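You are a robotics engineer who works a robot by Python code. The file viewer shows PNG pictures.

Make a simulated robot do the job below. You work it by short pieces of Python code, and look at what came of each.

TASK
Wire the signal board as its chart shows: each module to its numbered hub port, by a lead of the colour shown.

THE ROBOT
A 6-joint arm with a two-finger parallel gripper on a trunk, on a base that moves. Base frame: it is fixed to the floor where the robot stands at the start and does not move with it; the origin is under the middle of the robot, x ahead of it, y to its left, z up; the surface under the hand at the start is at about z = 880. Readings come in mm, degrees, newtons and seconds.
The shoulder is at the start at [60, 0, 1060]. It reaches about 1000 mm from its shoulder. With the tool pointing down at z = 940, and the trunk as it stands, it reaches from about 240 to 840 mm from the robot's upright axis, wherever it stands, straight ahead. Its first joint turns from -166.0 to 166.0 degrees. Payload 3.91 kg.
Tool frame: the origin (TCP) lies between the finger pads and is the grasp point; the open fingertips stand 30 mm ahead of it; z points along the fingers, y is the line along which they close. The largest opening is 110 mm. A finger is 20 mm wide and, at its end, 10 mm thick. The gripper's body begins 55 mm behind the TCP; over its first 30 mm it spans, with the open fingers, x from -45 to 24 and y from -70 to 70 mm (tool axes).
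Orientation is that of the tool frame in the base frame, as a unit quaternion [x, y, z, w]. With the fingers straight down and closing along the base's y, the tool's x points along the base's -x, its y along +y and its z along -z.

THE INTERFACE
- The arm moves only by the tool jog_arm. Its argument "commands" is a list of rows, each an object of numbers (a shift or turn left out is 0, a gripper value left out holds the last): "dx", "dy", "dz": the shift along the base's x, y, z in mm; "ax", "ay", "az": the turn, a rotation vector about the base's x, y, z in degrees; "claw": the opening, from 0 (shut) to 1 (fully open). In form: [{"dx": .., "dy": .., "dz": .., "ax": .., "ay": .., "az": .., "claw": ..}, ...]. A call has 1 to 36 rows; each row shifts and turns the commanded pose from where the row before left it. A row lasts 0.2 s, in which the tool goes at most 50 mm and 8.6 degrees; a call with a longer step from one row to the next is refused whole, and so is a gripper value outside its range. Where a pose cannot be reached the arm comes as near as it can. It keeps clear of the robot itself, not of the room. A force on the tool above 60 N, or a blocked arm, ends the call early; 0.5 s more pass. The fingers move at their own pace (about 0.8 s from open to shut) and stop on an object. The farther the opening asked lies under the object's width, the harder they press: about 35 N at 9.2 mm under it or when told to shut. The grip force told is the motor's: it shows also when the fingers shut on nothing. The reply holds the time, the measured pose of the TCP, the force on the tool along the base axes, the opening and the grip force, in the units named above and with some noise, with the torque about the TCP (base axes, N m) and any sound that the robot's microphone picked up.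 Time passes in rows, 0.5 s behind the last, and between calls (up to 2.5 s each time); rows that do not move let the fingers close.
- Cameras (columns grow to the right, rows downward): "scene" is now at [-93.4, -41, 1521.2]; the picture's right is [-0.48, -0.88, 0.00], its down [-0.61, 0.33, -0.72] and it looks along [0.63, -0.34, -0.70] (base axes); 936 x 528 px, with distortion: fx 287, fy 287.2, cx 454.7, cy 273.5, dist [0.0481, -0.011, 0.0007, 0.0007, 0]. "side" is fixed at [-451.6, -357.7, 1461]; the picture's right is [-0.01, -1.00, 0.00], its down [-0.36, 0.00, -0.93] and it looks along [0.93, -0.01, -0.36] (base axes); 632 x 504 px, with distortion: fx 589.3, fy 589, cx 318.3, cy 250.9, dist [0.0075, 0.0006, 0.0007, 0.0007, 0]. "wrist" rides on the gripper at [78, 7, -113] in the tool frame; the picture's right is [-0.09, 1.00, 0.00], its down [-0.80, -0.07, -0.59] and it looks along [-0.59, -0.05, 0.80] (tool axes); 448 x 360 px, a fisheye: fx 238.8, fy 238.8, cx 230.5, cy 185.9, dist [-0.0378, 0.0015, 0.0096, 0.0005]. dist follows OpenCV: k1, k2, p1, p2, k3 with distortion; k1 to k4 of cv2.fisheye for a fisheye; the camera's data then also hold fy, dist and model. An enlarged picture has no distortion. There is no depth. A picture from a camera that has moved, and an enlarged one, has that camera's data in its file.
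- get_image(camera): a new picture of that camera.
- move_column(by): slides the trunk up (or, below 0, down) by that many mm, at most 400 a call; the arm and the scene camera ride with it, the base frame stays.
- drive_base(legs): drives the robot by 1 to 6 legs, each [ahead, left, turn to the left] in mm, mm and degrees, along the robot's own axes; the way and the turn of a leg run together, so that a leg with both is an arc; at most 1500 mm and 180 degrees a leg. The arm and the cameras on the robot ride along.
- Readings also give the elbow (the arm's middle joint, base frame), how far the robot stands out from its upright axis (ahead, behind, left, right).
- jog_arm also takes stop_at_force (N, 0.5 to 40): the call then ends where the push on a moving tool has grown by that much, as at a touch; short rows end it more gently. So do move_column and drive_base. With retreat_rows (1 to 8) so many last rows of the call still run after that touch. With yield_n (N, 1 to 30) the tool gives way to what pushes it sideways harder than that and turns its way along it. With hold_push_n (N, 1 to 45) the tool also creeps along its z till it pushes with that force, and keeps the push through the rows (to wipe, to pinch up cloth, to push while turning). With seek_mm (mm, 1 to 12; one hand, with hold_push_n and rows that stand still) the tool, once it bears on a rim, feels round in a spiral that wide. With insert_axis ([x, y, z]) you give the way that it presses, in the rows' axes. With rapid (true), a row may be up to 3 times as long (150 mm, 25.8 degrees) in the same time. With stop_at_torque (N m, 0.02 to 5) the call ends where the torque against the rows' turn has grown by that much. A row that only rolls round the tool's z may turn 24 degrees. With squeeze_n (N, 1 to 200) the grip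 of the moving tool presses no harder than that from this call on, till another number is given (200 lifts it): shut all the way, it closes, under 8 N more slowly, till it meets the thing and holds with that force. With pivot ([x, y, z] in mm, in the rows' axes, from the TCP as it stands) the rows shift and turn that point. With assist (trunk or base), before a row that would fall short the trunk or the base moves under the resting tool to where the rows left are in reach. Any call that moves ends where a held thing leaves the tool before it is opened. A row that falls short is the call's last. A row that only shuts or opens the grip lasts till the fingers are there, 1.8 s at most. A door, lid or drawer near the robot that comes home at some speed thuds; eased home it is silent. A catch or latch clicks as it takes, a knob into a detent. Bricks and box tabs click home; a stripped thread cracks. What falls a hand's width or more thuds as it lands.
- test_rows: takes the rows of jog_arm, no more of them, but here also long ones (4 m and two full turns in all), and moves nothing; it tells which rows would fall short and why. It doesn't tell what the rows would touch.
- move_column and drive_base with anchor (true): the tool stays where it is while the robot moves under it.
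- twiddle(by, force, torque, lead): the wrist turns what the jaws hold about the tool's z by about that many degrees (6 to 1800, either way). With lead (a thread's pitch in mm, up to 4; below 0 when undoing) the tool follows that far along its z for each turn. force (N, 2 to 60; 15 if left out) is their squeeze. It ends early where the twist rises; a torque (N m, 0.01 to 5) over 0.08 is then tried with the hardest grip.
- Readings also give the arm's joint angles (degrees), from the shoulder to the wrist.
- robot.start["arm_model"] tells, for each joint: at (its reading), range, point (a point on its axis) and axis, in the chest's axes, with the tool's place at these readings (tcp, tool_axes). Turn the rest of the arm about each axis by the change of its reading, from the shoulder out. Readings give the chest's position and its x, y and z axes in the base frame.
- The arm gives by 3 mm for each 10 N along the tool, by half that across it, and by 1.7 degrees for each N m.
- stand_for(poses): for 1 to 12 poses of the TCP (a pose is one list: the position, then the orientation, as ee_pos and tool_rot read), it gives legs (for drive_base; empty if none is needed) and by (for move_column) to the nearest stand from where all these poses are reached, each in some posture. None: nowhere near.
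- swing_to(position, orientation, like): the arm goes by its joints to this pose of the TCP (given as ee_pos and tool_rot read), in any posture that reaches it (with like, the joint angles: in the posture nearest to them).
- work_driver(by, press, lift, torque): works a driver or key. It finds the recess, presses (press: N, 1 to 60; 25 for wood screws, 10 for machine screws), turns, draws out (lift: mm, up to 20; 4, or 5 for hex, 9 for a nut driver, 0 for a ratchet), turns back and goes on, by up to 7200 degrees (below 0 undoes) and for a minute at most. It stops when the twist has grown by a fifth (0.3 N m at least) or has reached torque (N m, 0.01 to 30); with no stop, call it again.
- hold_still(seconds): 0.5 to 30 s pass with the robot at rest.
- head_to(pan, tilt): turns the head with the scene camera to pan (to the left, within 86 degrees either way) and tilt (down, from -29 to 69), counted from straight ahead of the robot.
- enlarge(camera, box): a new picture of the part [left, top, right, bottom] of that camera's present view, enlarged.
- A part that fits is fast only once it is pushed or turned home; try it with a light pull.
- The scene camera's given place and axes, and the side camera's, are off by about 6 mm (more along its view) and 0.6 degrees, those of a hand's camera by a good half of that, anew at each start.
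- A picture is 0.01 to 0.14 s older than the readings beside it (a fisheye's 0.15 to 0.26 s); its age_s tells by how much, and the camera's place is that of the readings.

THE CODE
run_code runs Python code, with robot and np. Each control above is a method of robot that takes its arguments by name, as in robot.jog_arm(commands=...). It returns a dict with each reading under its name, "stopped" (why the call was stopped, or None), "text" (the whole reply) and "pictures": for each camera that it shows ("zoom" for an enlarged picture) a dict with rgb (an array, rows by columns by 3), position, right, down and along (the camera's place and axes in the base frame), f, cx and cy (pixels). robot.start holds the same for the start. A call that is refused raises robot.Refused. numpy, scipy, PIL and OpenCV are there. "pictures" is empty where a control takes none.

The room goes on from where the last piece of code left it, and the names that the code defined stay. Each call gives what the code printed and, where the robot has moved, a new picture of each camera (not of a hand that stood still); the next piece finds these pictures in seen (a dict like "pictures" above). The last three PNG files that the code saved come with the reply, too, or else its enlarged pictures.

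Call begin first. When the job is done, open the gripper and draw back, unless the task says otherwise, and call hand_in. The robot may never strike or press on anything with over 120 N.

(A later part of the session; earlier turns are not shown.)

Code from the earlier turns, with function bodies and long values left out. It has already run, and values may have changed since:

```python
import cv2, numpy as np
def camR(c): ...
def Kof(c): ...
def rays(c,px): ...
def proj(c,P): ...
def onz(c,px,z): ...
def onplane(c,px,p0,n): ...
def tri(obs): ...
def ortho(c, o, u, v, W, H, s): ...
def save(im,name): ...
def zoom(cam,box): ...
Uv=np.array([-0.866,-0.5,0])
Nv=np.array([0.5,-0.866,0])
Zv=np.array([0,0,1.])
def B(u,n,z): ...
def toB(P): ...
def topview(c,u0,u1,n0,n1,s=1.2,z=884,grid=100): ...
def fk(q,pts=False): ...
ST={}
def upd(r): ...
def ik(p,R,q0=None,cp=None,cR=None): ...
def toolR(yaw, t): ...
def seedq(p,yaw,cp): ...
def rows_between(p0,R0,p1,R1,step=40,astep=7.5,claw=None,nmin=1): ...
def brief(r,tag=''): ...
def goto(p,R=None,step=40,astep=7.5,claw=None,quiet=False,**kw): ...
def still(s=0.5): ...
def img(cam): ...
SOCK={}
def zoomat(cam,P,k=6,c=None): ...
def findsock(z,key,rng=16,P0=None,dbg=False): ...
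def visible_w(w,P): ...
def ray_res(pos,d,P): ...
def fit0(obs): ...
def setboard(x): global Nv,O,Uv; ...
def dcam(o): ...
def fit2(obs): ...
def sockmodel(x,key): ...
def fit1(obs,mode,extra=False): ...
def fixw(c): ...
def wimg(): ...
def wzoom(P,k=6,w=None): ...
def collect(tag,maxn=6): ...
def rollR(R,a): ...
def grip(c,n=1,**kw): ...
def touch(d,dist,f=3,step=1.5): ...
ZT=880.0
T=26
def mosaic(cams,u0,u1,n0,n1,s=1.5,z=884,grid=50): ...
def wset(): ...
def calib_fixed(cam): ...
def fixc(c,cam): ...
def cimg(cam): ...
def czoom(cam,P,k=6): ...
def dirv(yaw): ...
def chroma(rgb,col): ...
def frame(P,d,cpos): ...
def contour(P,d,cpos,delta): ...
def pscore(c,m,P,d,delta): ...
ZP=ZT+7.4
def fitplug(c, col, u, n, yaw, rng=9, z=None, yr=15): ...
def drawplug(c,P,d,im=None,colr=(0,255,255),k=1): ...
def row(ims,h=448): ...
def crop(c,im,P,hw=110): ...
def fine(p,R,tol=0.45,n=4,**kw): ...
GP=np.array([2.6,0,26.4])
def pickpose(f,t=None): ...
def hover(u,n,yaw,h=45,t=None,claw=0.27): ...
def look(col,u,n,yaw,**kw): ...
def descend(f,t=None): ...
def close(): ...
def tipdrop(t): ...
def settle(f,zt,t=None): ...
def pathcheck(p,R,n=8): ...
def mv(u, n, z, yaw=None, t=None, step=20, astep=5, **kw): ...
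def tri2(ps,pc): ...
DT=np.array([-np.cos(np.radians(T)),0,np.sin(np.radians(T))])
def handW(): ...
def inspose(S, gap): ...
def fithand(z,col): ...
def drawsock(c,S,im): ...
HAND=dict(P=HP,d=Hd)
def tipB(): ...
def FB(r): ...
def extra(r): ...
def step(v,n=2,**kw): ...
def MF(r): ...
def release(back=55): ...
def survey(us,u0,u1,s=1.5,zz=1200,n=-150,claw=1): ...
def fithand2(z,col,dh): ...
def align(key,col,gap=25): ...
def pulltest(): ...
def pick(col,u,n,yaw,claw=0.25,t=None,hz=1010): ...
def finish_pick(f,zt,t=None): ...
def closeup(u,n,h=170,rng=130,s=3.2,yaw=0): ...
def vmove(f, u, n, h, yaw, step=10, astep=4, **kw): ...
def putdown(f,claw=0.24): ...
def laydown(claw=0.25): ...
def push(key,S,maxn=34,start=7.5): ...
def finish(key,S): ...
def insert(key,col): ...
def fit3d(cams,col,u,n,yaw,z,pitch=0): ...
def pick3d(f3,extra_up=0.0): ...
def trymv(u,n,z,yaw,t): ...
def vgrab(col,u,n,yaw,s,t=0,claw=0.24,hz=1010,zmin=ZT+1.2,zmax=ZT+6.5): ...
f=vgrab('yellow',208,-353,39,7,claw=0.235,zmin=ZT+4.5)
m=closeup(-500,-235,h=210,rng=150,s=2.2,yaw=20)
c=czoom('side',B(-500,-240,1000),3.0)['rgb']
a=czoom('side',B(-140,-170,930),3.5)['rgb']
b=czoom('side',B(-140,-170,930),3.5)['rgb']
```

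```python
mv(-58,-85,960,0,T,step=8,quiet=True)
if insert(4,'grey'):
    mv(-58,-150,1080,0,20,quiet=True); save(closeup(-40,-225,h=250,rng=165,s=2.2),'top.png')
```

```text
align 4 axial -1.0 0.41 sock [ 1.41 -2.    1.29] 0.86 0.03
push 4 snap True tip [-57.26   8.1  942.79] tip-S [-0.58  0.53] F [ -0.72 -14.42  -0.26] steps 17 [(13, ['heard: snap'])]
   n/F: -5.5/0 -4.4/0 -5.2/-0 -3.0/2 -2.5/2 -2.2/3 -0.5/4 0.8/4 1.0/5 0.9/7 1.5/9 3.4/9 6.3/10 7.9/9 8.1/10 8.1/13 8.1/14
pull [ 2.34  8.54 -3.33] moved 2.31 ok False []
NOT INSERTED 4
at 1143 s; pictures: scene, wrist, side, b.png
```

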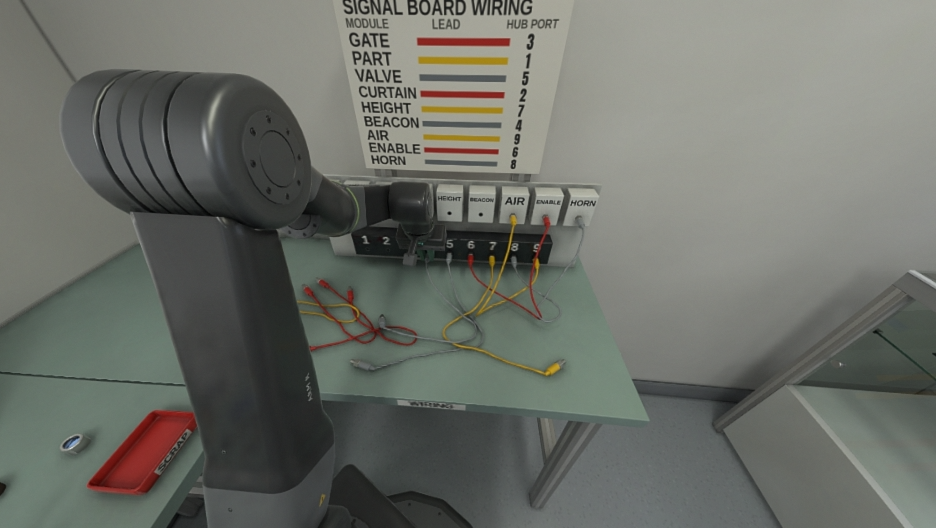

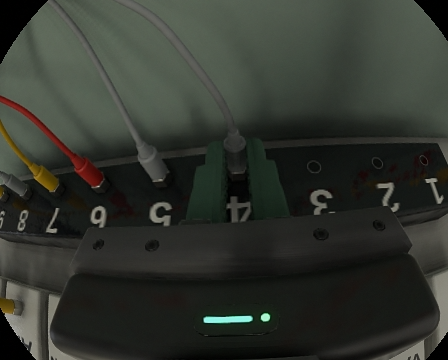

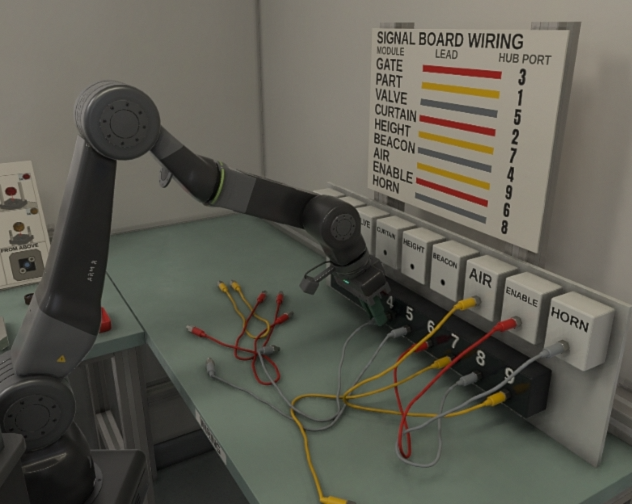

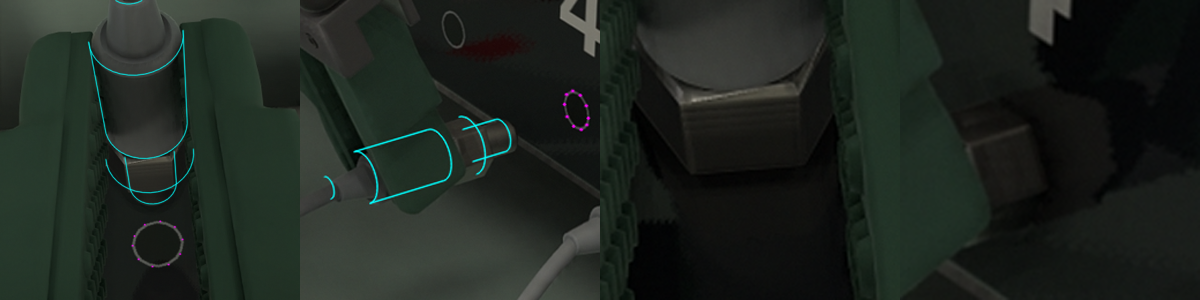

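```python
def sounds(r): return [l for l in extra(r) if not l.startswith('mean')]
def home(fmax=13.5):
    out=[]
    for i in range(20):
        r=step(Nv*1.0,2); F=(MF(r)+FB(r))/2; out.append(f'{tipB()[1]:.1f}/{-F[1]:.0f}'+''.join(sounds(r)))
        if F[1]<-fmax: break
    print('home',' '.join(out))
def relax(target=-1.5):
    for i in range(14):
        r=step(np.zeros(3),3) if i==0 else r
        F=MF(r)
        if F[1]>target: break
        r=step(-Nv*np.clip(-F[1]*0.2,0.5,1.5)+np.clip(F[0]*0.1,-.3,.3)*Uv+np.clip(F[2]*0.1,-.3,.3)*Zv,3)
    return F
def pulltest():
    t0=tipB(); F=relax(-2.5); out=[]
    for i in range(12):
        if F[1]>2.5: break
        r=step(-Nv*0.5,3); F=MF(r); out.append(f'{tipB()[1]:.1f}/{F[1]:.1f}')
        if t0[1]-tipB()[1]>2: break
    t=tipB(); ok=F[1]>2.5 and t0[1]-t[1]<1.3
    print('pull',' '.join(out),'moved',round(t0[1]-t[1],2),'ok',ok)
    home(7); F=relax(-2.5); print('left at',tipB(),F); return ok
print(tipB()); home()
if pulltest():
    release(); save(czoom('side',SOCK[4]-22*Nv,6)['rgb'],'b.png')
    mv(-58,-150,1080,0,20,quiet=True); save(closeup(-40,-225,h=250,rng=165,s=2.2),'top.png')
```

```text
[-57.69   5.68 941.55]
home 5.7/-0 5.7/0 5.8/3 6.9/6 7.0/9 7.2/11 7.2/15
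pull 7.2/0.2 7.1/3.4 moved 0.15 ok True
home 7.1/-1 7.1/2 7.0/6 7.0/8
left at [-58.53   7.15 942.14] [-0.38  0.06 -0.72]
released 29.4 []
at 1168 s; pictures: scene, wrist, side, b.png, top.png
```

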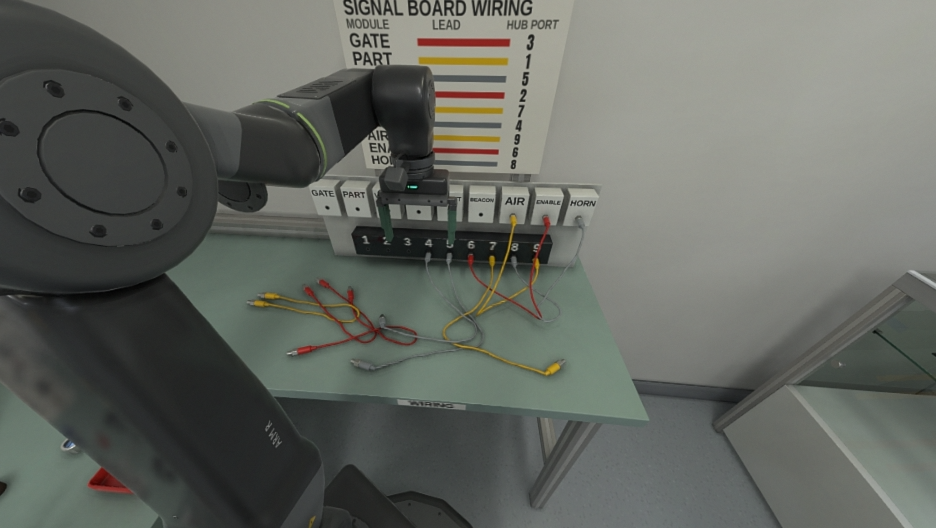

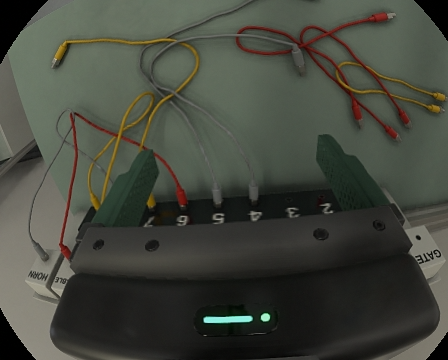

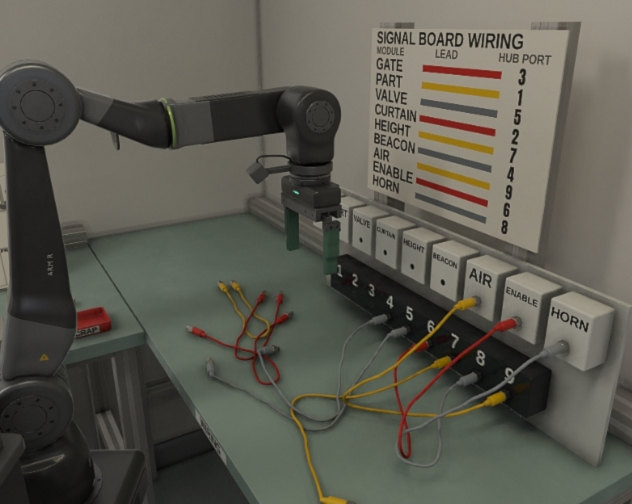

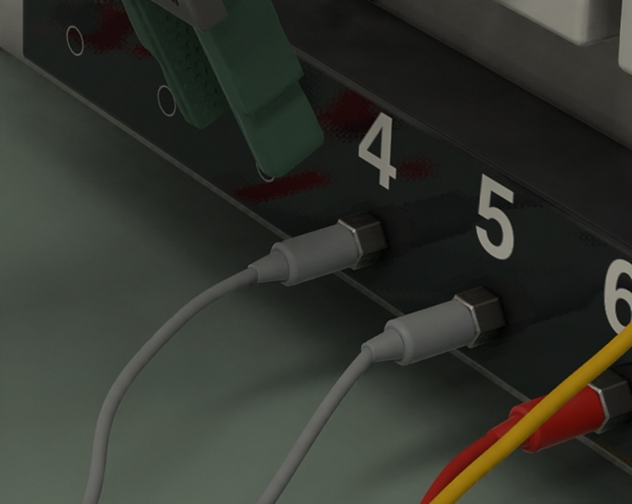

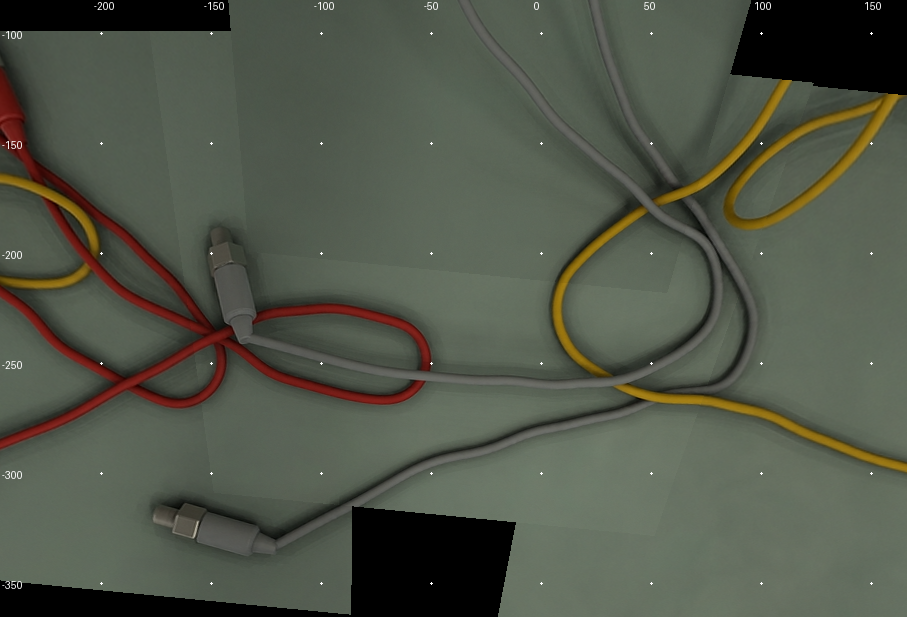

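```python
f=vgrab('grey',-139,-216,13,8,claw=0.235,zmin=ZT+3.0,hz=990)
vmove(f,-139,-214,15,13,step=4)
vmove(f,-115,-165,15,25,step=6); vmove(f,-105,-160,10,30,step=6); putdown(f)
still(); z=wzoom(B(-105,-160,888),2.2); f=fitplug(z,'grey',-105,-160,30,rng=12,yr=30); print(f['u'],f['n'],f['yaw'],f['score'])
save(drawplug(z,f['P'],f['d']),'b.png')
```

```text
plug grey [-136.28 -217.38   20.68    0.44]
tip at 883.4 False
closed B [-142.17 -197.61  913.7 ] F(u,n,z) [-0.2  -0.93 -0.2 ] gap 15.3 grip 34.9 q [ 49.4  24.7  97.3   0.   57.7 -10.2] stop None
down at -0.900000000000091 True
-116.08643343428332 -165.14539325207704 39.65144134903978 0.1632601
at 1189 s; pictures: scene, wrist, side, a.png, b.png
```

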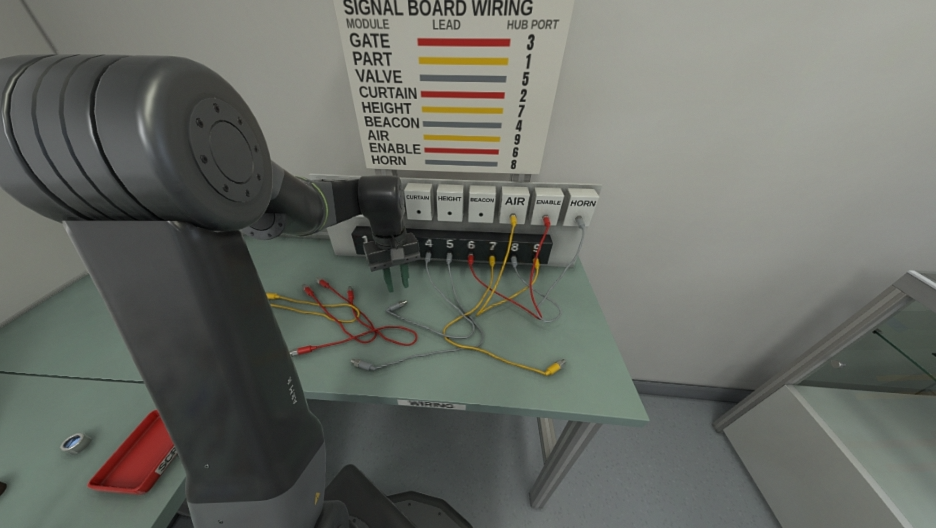

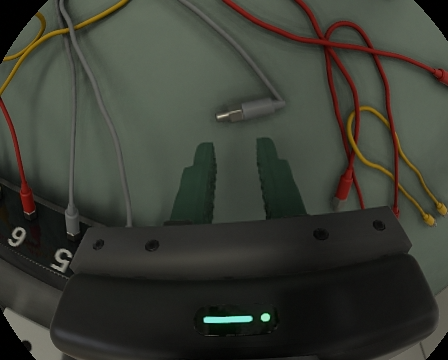

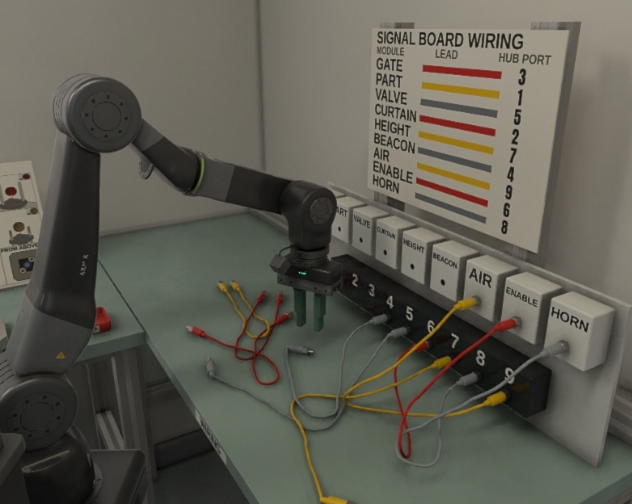

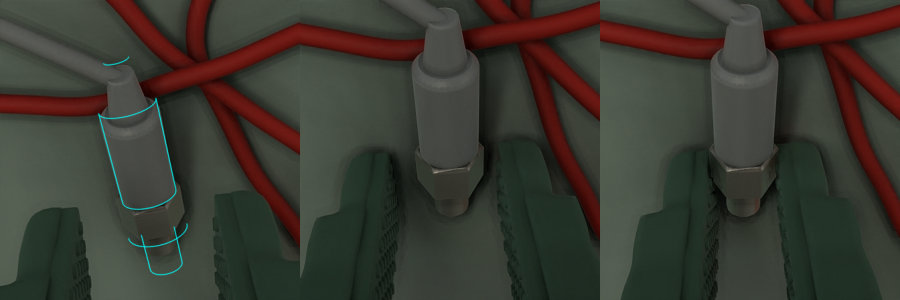

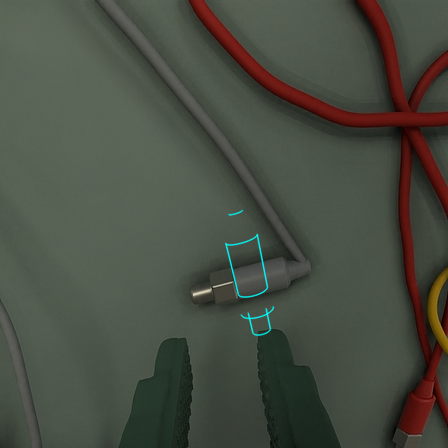

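```python
def where(c,nose,tail):
    a,b=toB(onz(c,[nose,tail],ZP)); d=a-b; yaw=np.degrees(np.arctan2(-d[0],d[1])); m=b+d*23/57.; print('at',m[:2],'yaw',round(yaw,1),'len',round(np.linalg.norm(d),1)); return m[0],m[1],yaw
u,n,yaw=where(z,(192,297),(310,267))
g=pick('grey',u,n,yaw,hz=975)
mv(-100,-190,1030,-20,step=10,quiet=True)
mv(-20,-210,1150,0,step=10,quiet=True)
mv(78,-170,1110,0,step=10,quiet=True)
mv(78,-105,1072,0,step=10,quiet=True)
insert('BEACON','grey')
```

```text
at [-125.22 -162.08] yaw -51.3 len 56.8
plug grey [-123.59 -163.06  -52.06    0.44]
touch z 912.0 True want 912.2679278039495 err [-1.89 -1.27]
settle [-125.55 -165.16  -48.71    0.24] shift [-0.51 -0.26 -1.58]
closed B [-133.07 -172.22  912.1 ] F(u,n,z) [ 0.01 -0.58  2.2 ] gap 12.5 grip 34.7 q [ 42.   24.7 108.9 -37.4  41.6  93.5] stop None
in hand dh -0.9 [-0.    0.34] gap 12.5
align BEACON axial 0.1 0.29 sock [ 0.76 -2.    0.11] 0.84 0.02
push BEACON snap True tip [  77.93   10.46 1063.94] tip-S [-0.65 -0.2 ] F [ -1.91 -15.09   0.02] steps 24 [(20, ['heard: snap'])]
   n/F: -7.4/0 -5.8/0 -5.3/-0 -5.4/-0 -5.0/0 -5.0/0 -4.4/-0 -4.3/0 -3.4/-0 -3.7/-0 -2.4/-0 -1.4/1 0.0/3 -0.0/2 2.6/4 3.0/5 3.1/6 3.5/8 3.8/10 4.3/12 7.4/9 8.0/10 8.5/12 10.5/15
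pull 8.5/1.0 8.6/3.8 moved 1.89 ok False
home 8.6/-3 8.6/2 8.6/5 8.5/8
left at [  78.57    8.58 1064.92] [ 0.55 -2.48 -0.35]
NOT INSERTED BEACON
at 1251 s; pictures: scene, wrist, side, a.png, b.png
```

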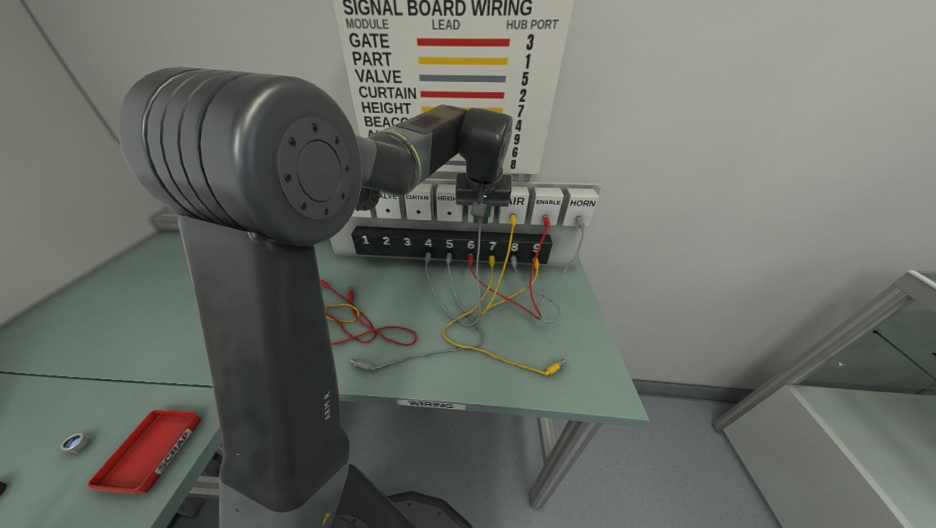

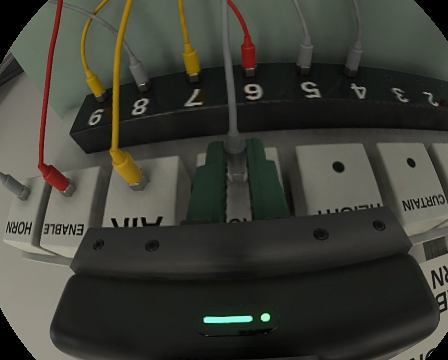

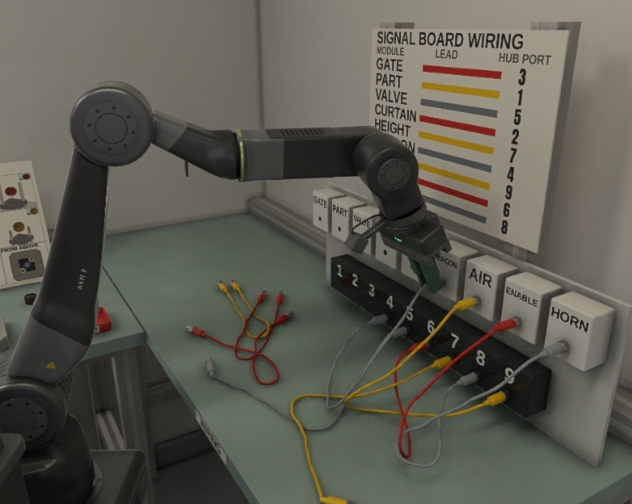

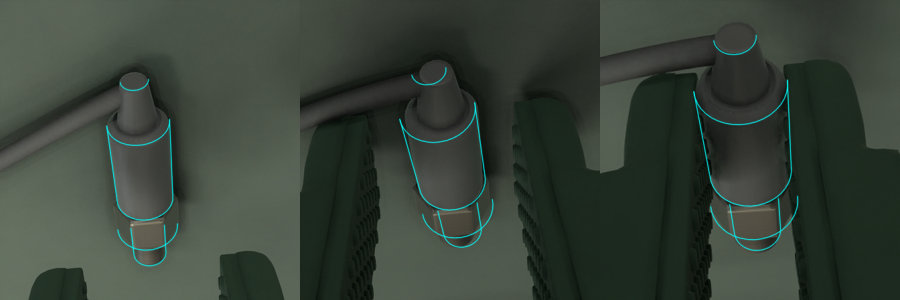

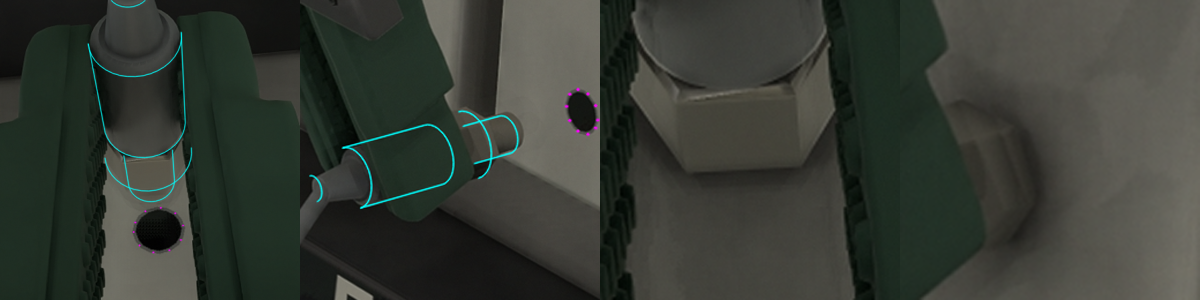

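```python
def pulltest():
    F=relax(-2.5); t0=tipB(); out=[]
    for i in range(12):
        if F[1]>2.5: break
        r=step(-Nv*0.5,3); F=MF(r); out.append(f'{tipB()[1]:.1f}/{F[1]:.1f}')
        if t0[1]-tipB()[1]>2.5: break
    t=tipB(); ok=F[1]>2.5 and t0[1]-t[1]<2.2
    print('pull',' '.join(out),'moved',round(t0[1]-t[1],2),'ok',ok)
    home(10); F=relax(-2.5); print('left at',tipB(),F); return ok
home(); print(relax(-2.5),tipB()); release(); b=czoom('side',SOCK['BEACON']-22*Nv,6)['rgb']
mv(100,-220,1170,0,15,quiet=True); m=closeup(170,-250,h=250,rng=130,s=2.0)
save(row([b,m],440),'top.png')
```

```text
home 8.6/5 8.6/8 8.6/11 8.7/13 10.4/15
[ 1.13 -1.97 -0.65] [  78.69   10.36 1065.12]
released 29.1 []
at 1266 s; pictures: scene, wrist, side, top.png
```

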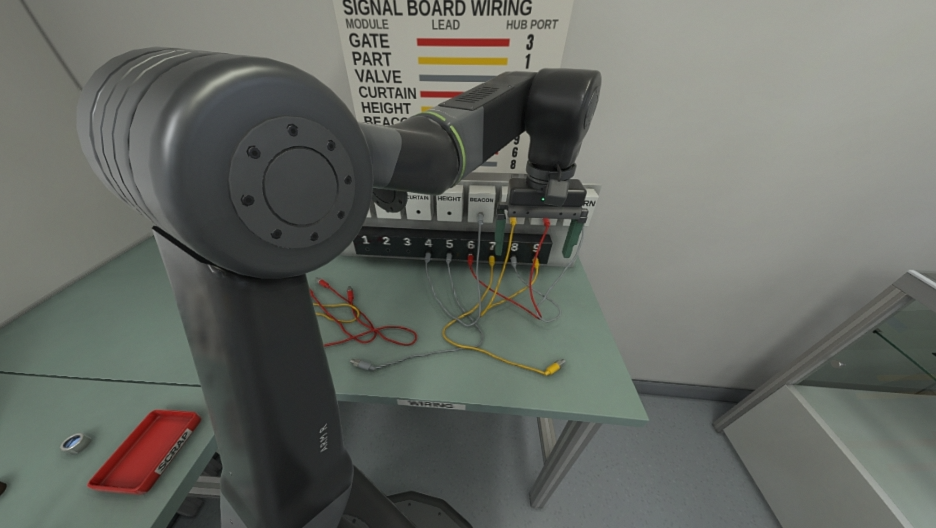

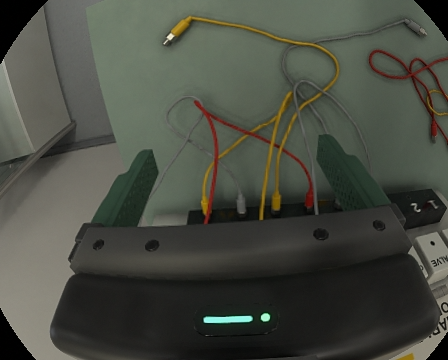

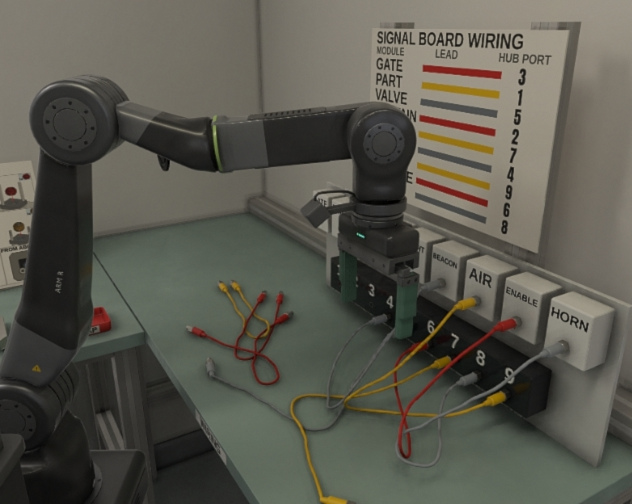

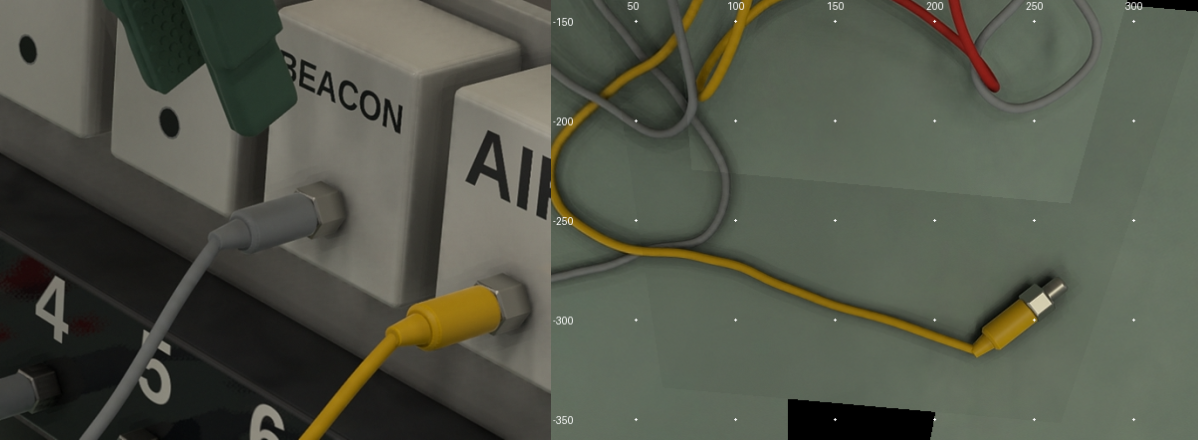

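```python
goto(B(230,-300,1090),toolR(-30,15),quiet=True,claw=0.25)
g=pick('yellow',237,-303,-48,hz=975)
mv(170,-310,1000,-25,step=10,quiet=True)
mv(20,-280,1080,0,step=10,quiet=True)
mv(0,-190,1090,0,step=10,quiet=True)
mv(0,-105,1072,0,step=10,quiet=True)
if insert('HEIGHT','yellow'):
    mv(-20,-200,1170,0,15,quiet=True); save(closeup(-270,-205,h=290,rng=190,s=2.2),'top.png')
```

```text
plug yellow [ 237.5  -303.4   -51.78    0.94]
touch z 911.5 True want 912.2679278039495 err [ 1.14 -0.15]
settle [ 236.39 -303.65  -52.1     0.83] shift [-0.84  0.4  -1.18]
closed B [ 228.4  -311.61  913.  ] F(u,n,z) [0.36 0.02 0.5 ] gap 11.9 grip 35.2 q [ 99.2  23.  107.1 -13.2  24.7  23.6] stop None
in hand dh 0.5 [0.7  0.81] gap 11.9
align HEIGHT axial 0.5 0.73 sock [-0.37 -2.    0.83] 0.94 0.03
push HEIGHT snap True tip [   0.53   10.04 1064.73] tip-S [ 0.98 -0.14] F [ -1.42 -15.68  -0.28] steps 19 [(15, ['heard: snap'])]
   n/F: -7.5/0 -5.8/-0 -5.2/-0 -3.3/0 -1.8/-0 -1.9/0 -1.3/1 1.3/2 2.2/4 3.7/4 2.8/6 4.5/9 4.8/10 4.9/11 5.1/12 8.0/9 8.6/9 10.0/13 10.0/16
pull 10.0/0.6 8.5/0.8 8.4/3.8 moved 1.65 ok True
home 8.3/-1 8.4/2 8.3/5 8.4/7 8.4/10 8.6/12
left at [  -0.06    8.43 1064.63] [-0.46 -2.37  0.26]
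released 29.3 []
INSERTED HEIGHT
at 1340 s; pictures: scene, wrist, side, a.png, b.png, top.png
```

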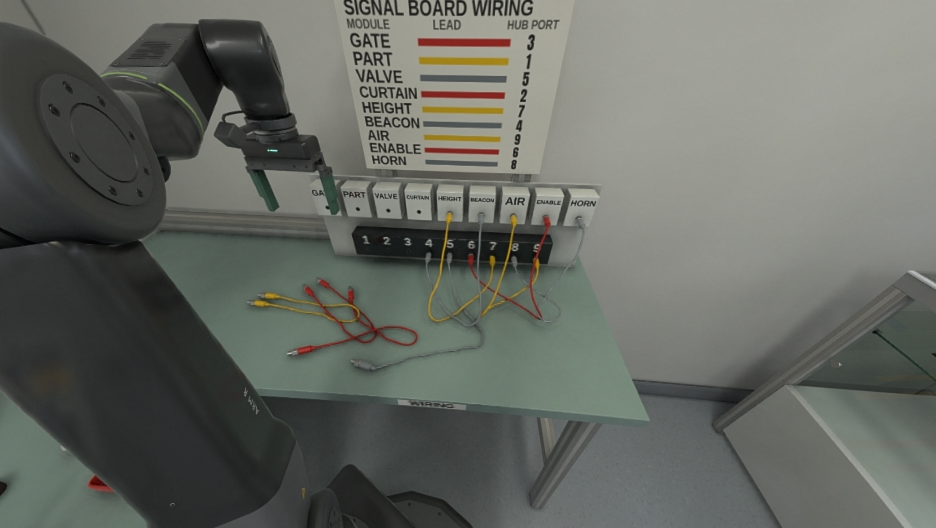

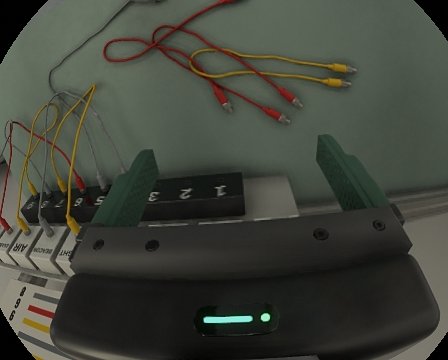

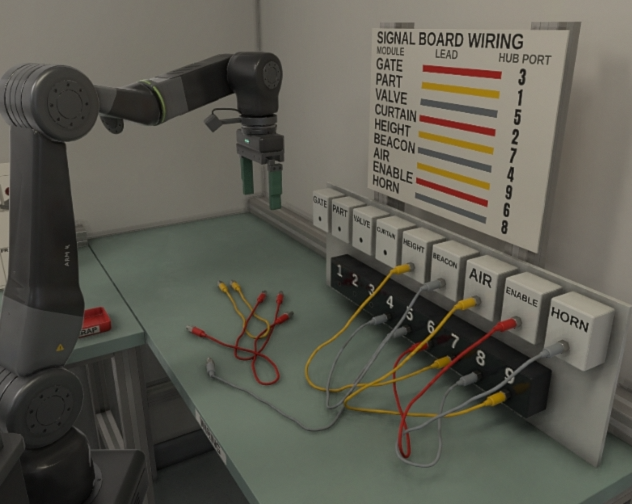

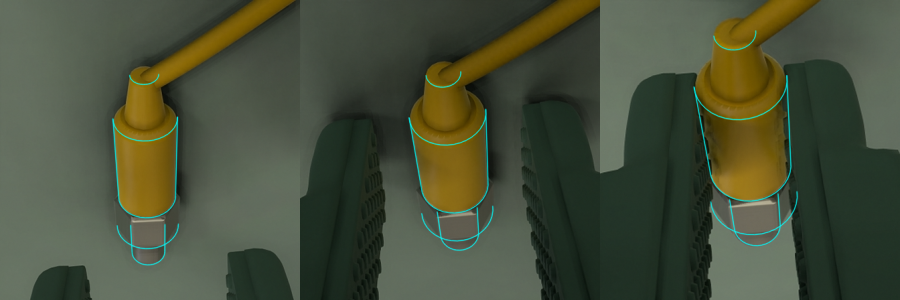

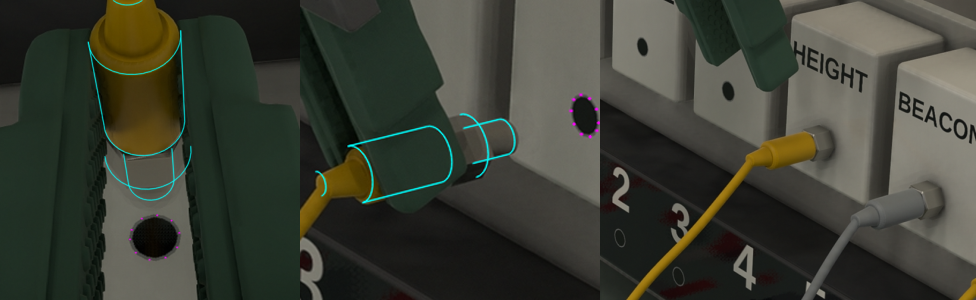

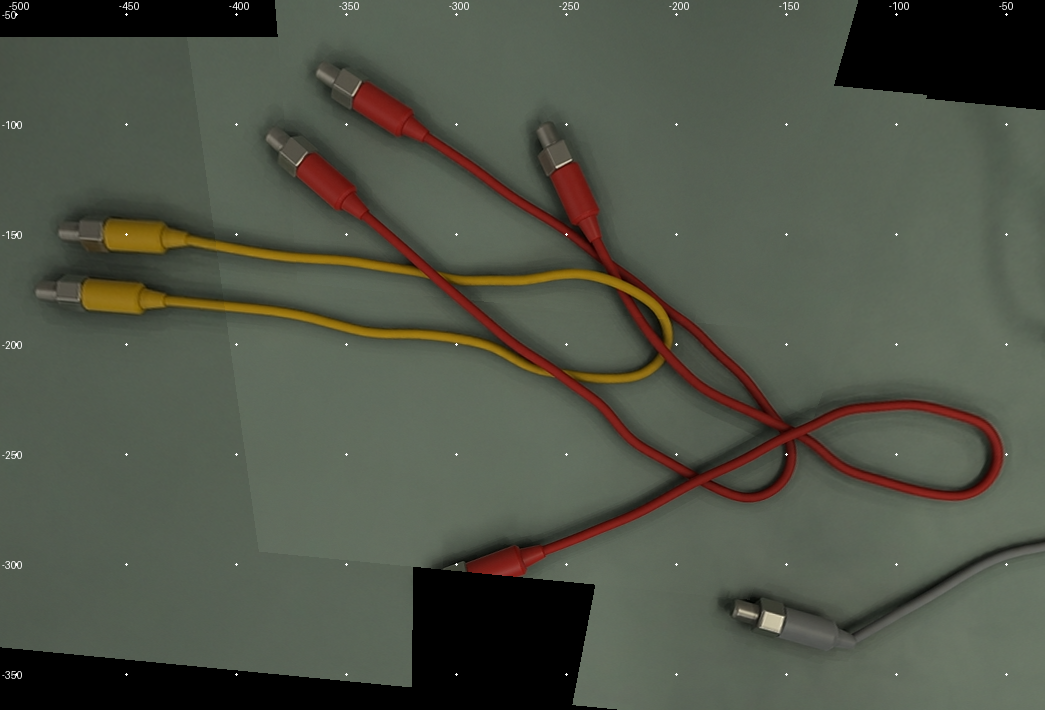

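```python
goto(B(-280,-290,1090),toolR(70,15),quiet=True,claw=0.25)
g=pick('red',-283,-300,103,hz=975)
mv(-240,-290,990,80,step=10,quiet=True)
mv(-140,-250,1050,30,step=10,quiet=True)
mv(-116,-150,1010,0,step=10,quiet=True)
mv(-116,-90,958,0,step=10,quiet=True)
if insert(3,'red'):
    mv(-130,-160,1090,0,15,quiet=True); save(closeup(-270,-205,h=290,rng=190,s=2.2),'top.png')
```

```text
plug red [-279.49 -300.65  110.38    0.98]
plug red [-282.37 -302.43  110.26    0.94]
touch z 912.8 True want 912.2679278039495 err [-0.12  1.11]
settle [-277.27 -298.07  110.52    0.61] shift [-6.2  -2.85  1.57]
closed B [-271.26 -299.26  911.9 ] F(u,n,z) [-0.12 -0.4   1.4 ] gap 12.5 grip 35.0 q [  41.4   19.   104.2   29.5   61.5 -107.5] stop None
in hand dh -1.85 [-6.    0.64] gap 12.4
align 3 axial -6.0 0.89 sock [ 0.52 -2.    1.2 ] 0.84 0.04
push 3 snap False tip [-115.24   -5.    942.55] tip-S [0.32 0.38] F [-0.79 -7.71 -0.08] steps 4 []
   n/F: -4.4/1 -5.1/3 -5.1/5 -5.0/8
NOT INSERTED 3
at 1378 s; pictures: scene, wrist, side, a.png, b.png
```

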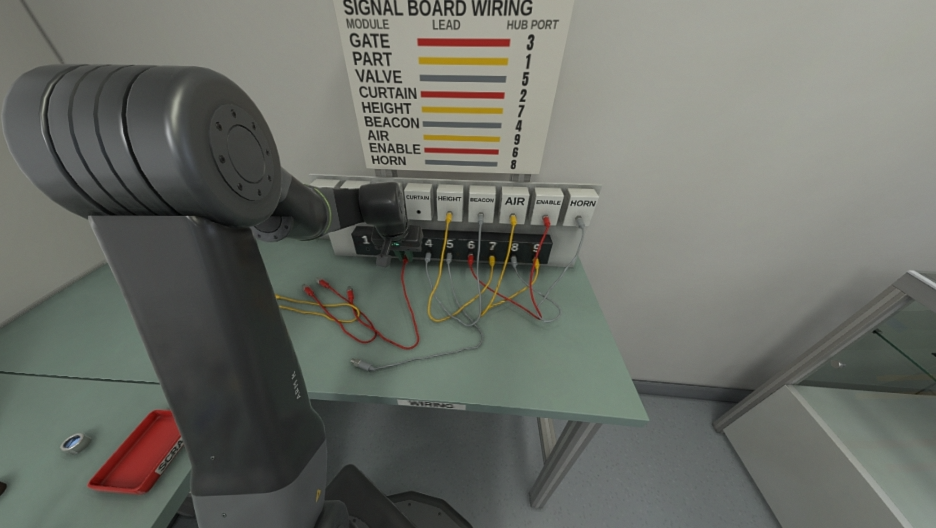

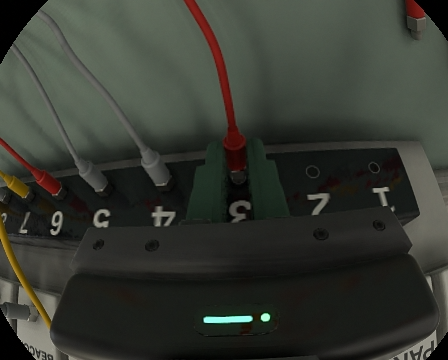

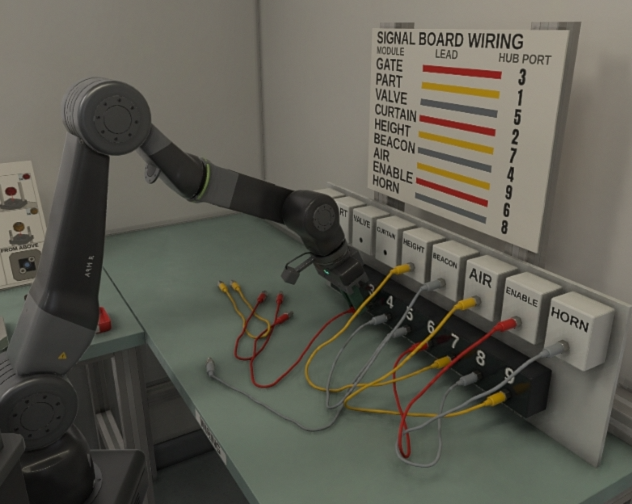

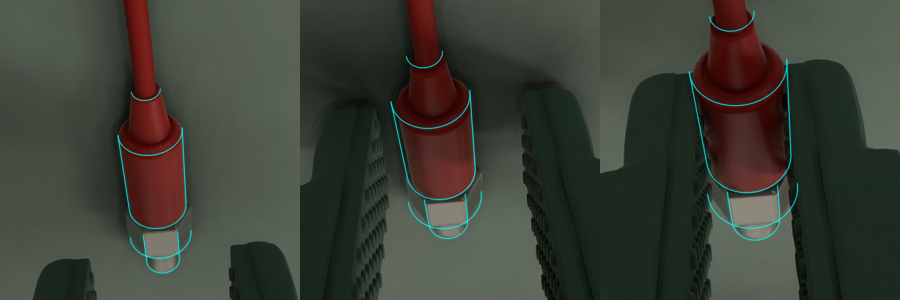

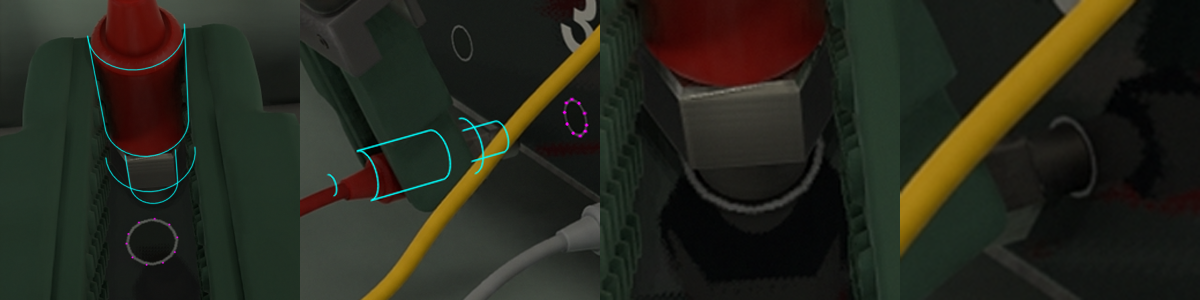

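```python
step(-3*Nv); goto(ST['p']-12*Nv,step=5,quiet=True)
HAND['dh']=-0.2
if insert(3,'red'):
    mv(-130,-160,1090,0,15,quiet=True); save(closeup(-270,-205,h=290,rng=190,s=2.2),'top.png')
```

```text
align 3 axial -3.1 0.91 sock [ 0.01 -2.    0.68] 0.84 0.04
push 3 snap True tip [-114.93    8.52  942.59] tip-S [1.15 0.93] F [ -0.67 -15.19   0.39] steps 20 [(16, ['heard: snap'])]
   n/F: -4.2/-0 -4.3/-0 -4.6/0 -3.2/-1 -2.9/0 -3.0/0 -1.2/0 -0.6/1 -0.9/2 0.8/5 0.6/4 2.9/6 3.1/7 3.9/10 4.5/12 6.5/10 7.0/9 8.5/11 8.4/13 8.5/15
pull 8.4/-0.1 8.4/2.6 moved 0.05 ok True
home 8.4/-1 8.4/3 8.4/6 8.4/8 8.5/10
left at [-114.96    8.34  942.58] [ 1.84  0.23 -0.94]
released 29.1 []
INSERTED 3
at 1421 s; pictures: scene, wrist, side, b.png, top.png
```

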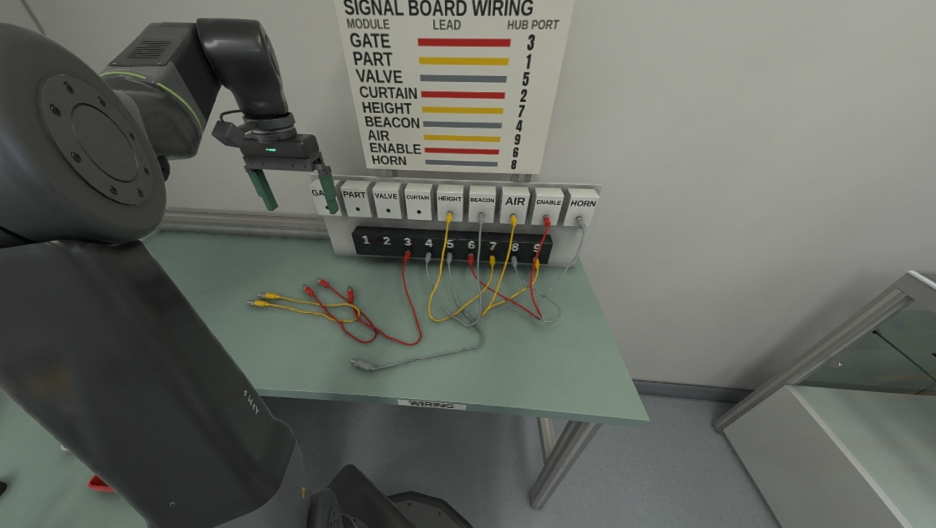

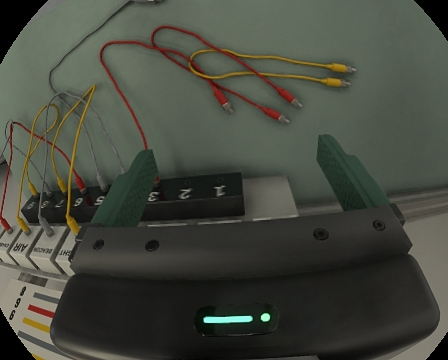

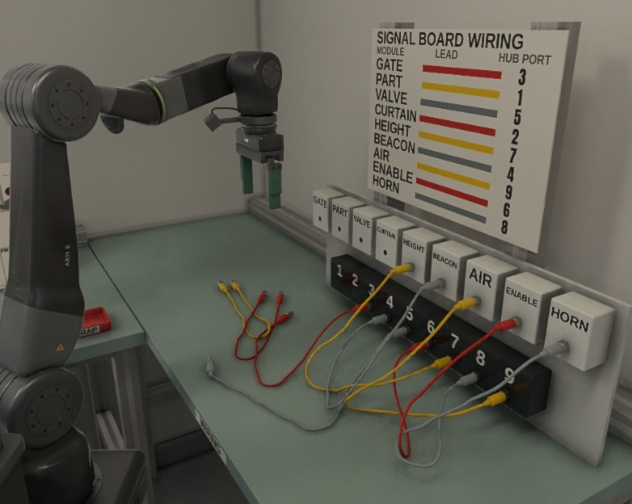

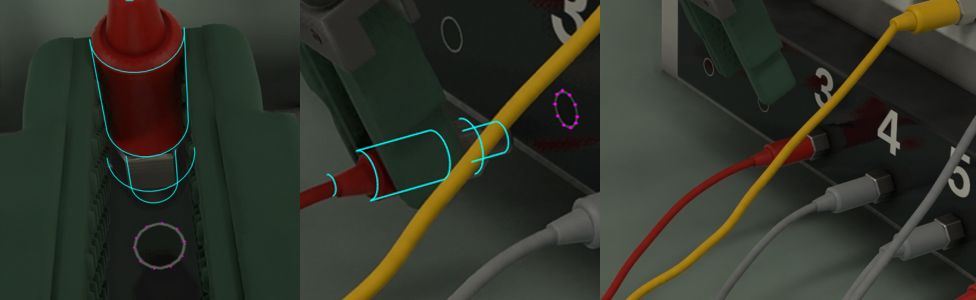

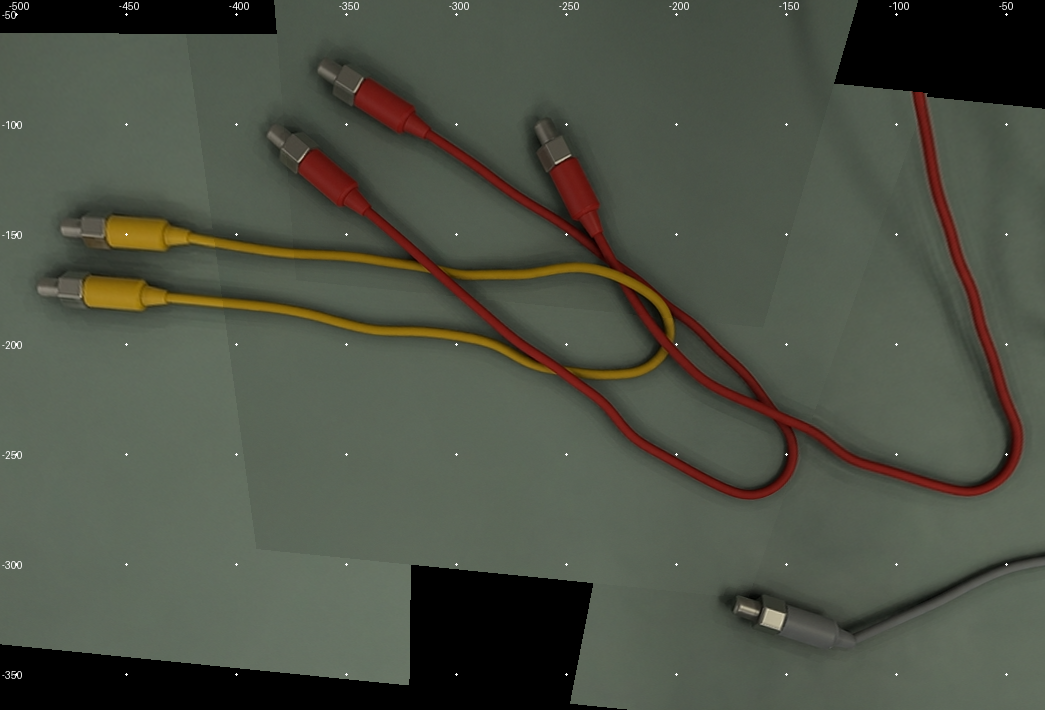

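```python
def settle(f,zt,t=None):
    t=T if t is None else t
    zp=zt-tipdrop(t)+7.4
    for k in range(2):
        still(0.5); z=wzoom(B(f['u'],f['n'],zp),5); g=fitplug(z,f['col'],f['u'],f['n'],f['yaw'],rng=3,z=zp,yr=0); g['im']=drawplug(z,g['P'],g['d'])
        g['yaw']=f['yaw']; g['d']=dirv(f['yaw'])
        p,R=pickpose(g,t); sh=(p-ST['p'])@np.array([g['d'],np.cross(Zv,g['d']),Zv]).T; print('settle',np.array([g['u'],g['n'],g['score']]),'shift',sh)
        if np.linalg.norm(sh)<1.5 or np.linalg.norm(sh)>9 or k==1: break
        fine(p,R,0.7,2)
    return g
def finish_pick(f,zt,t=None):
    zt=min(zt,912.0)
    g=settle(f,zt,t)
    if ST['p'][2]-zt>1.8: step(-Zv*(ST['p'][2]-zt-1.0))
    r=close(); dh=float(np.clip(ST['p'][2]-zt-1.0,-0.8,1.5))
    goto(ST['p']+25*Zv,step=6,quiet=True); still()
    z=wzoom(ST['p']+ST['R']@(GP+10*DT),6); ims=[f['im'],g['im']]
    print('in hand dh',round(dh,2),np.array(fithand2(z,f['col'],dh)),'gap',ST['r']['finger_gap']); ims.append(drawplug(z,*handW()))
    save(row(ims,260),'a.png'); return g
OFF=np.array([0.0,-0.2])
goto(B(-340,-170,1090),toolR(40,15),quiet=True,claw=0.24)
g=pick('red',-359,-124,50,hz=975,claw=0.24)
mv(-320,-170,1010,40,step=10,quiet=True)
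mv(-190,-190,1060,10,step=10,quiet=True)
mv(-170,-130,1000,0,step=10,quiet=True)
mv(-174,-90,958,0,step=10,quiet=True)
if insert(2,'red'):
    mv(-180,-160,1090,0,15,quiet=True); save(closeup(-280,-195,h=290,rng=180,s=2.1),'top.png')
```

```text
plug red [-357.65 -124.06   49.46    0.98]
touch z 911.2 True want 912.2679278039495 err [0.22 0.9 ]
settle [-356.66 -127.61    0.75] shift [-3.42  0.97  0.42]
settle [-358.2  -124.84    0.73] shift [ 2.76 -1.77 -1.38]
closed B [-348.79 -135.98  913.  ] F(u,n,z) [-0.1  -1.56  1.8 ] gap 12.4 grip 34.6 q [ 32.4  29.6  91.1  16.2  36.1 -33.8] stop None
in hand dh 0.8 [3.3  0.79] gap 12.4
align 2 axial 3.6 0.92 sock [ 0.31 -2.    1.05] 0.87 0.03
push 2 snap True tip [-174.63   11.06  941.41] tip-S [-0.96 -0.82] F [  0.07 -15.39  -0.95] steps 25 [(22, ['heard: snap'])]
   n/F: -4.8/-0 -4.9/0 -6.0/0 -3.7/0 -2.7/-0 -2.7/-0 -3.0/-0 -3.0/-0 -3.6/0 -0.9/-0 -1.2/-0 1.6/-0 1.7/1 2.9/2 4.1/3 5.9/5 5.8/6 6.3/7 7.3/10 7.5/10 7.2/12 9.3/11 9.7/11 10.5/12 11.1/15
pull 11.1/-0.5 13.0/2.3 13.0/3.4 moved -1.88 ok True
home 13.0/-0 12.9/-0 13.0/2 13.0/8 13.0/10
left at [-174.14   12.97  941.13] [-0.25 -1.38  0.13]
released 29.2 []
INSERTED 2
at 1493 s; pictures: scene, wrist, side, a.png, b.png, top.png
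```

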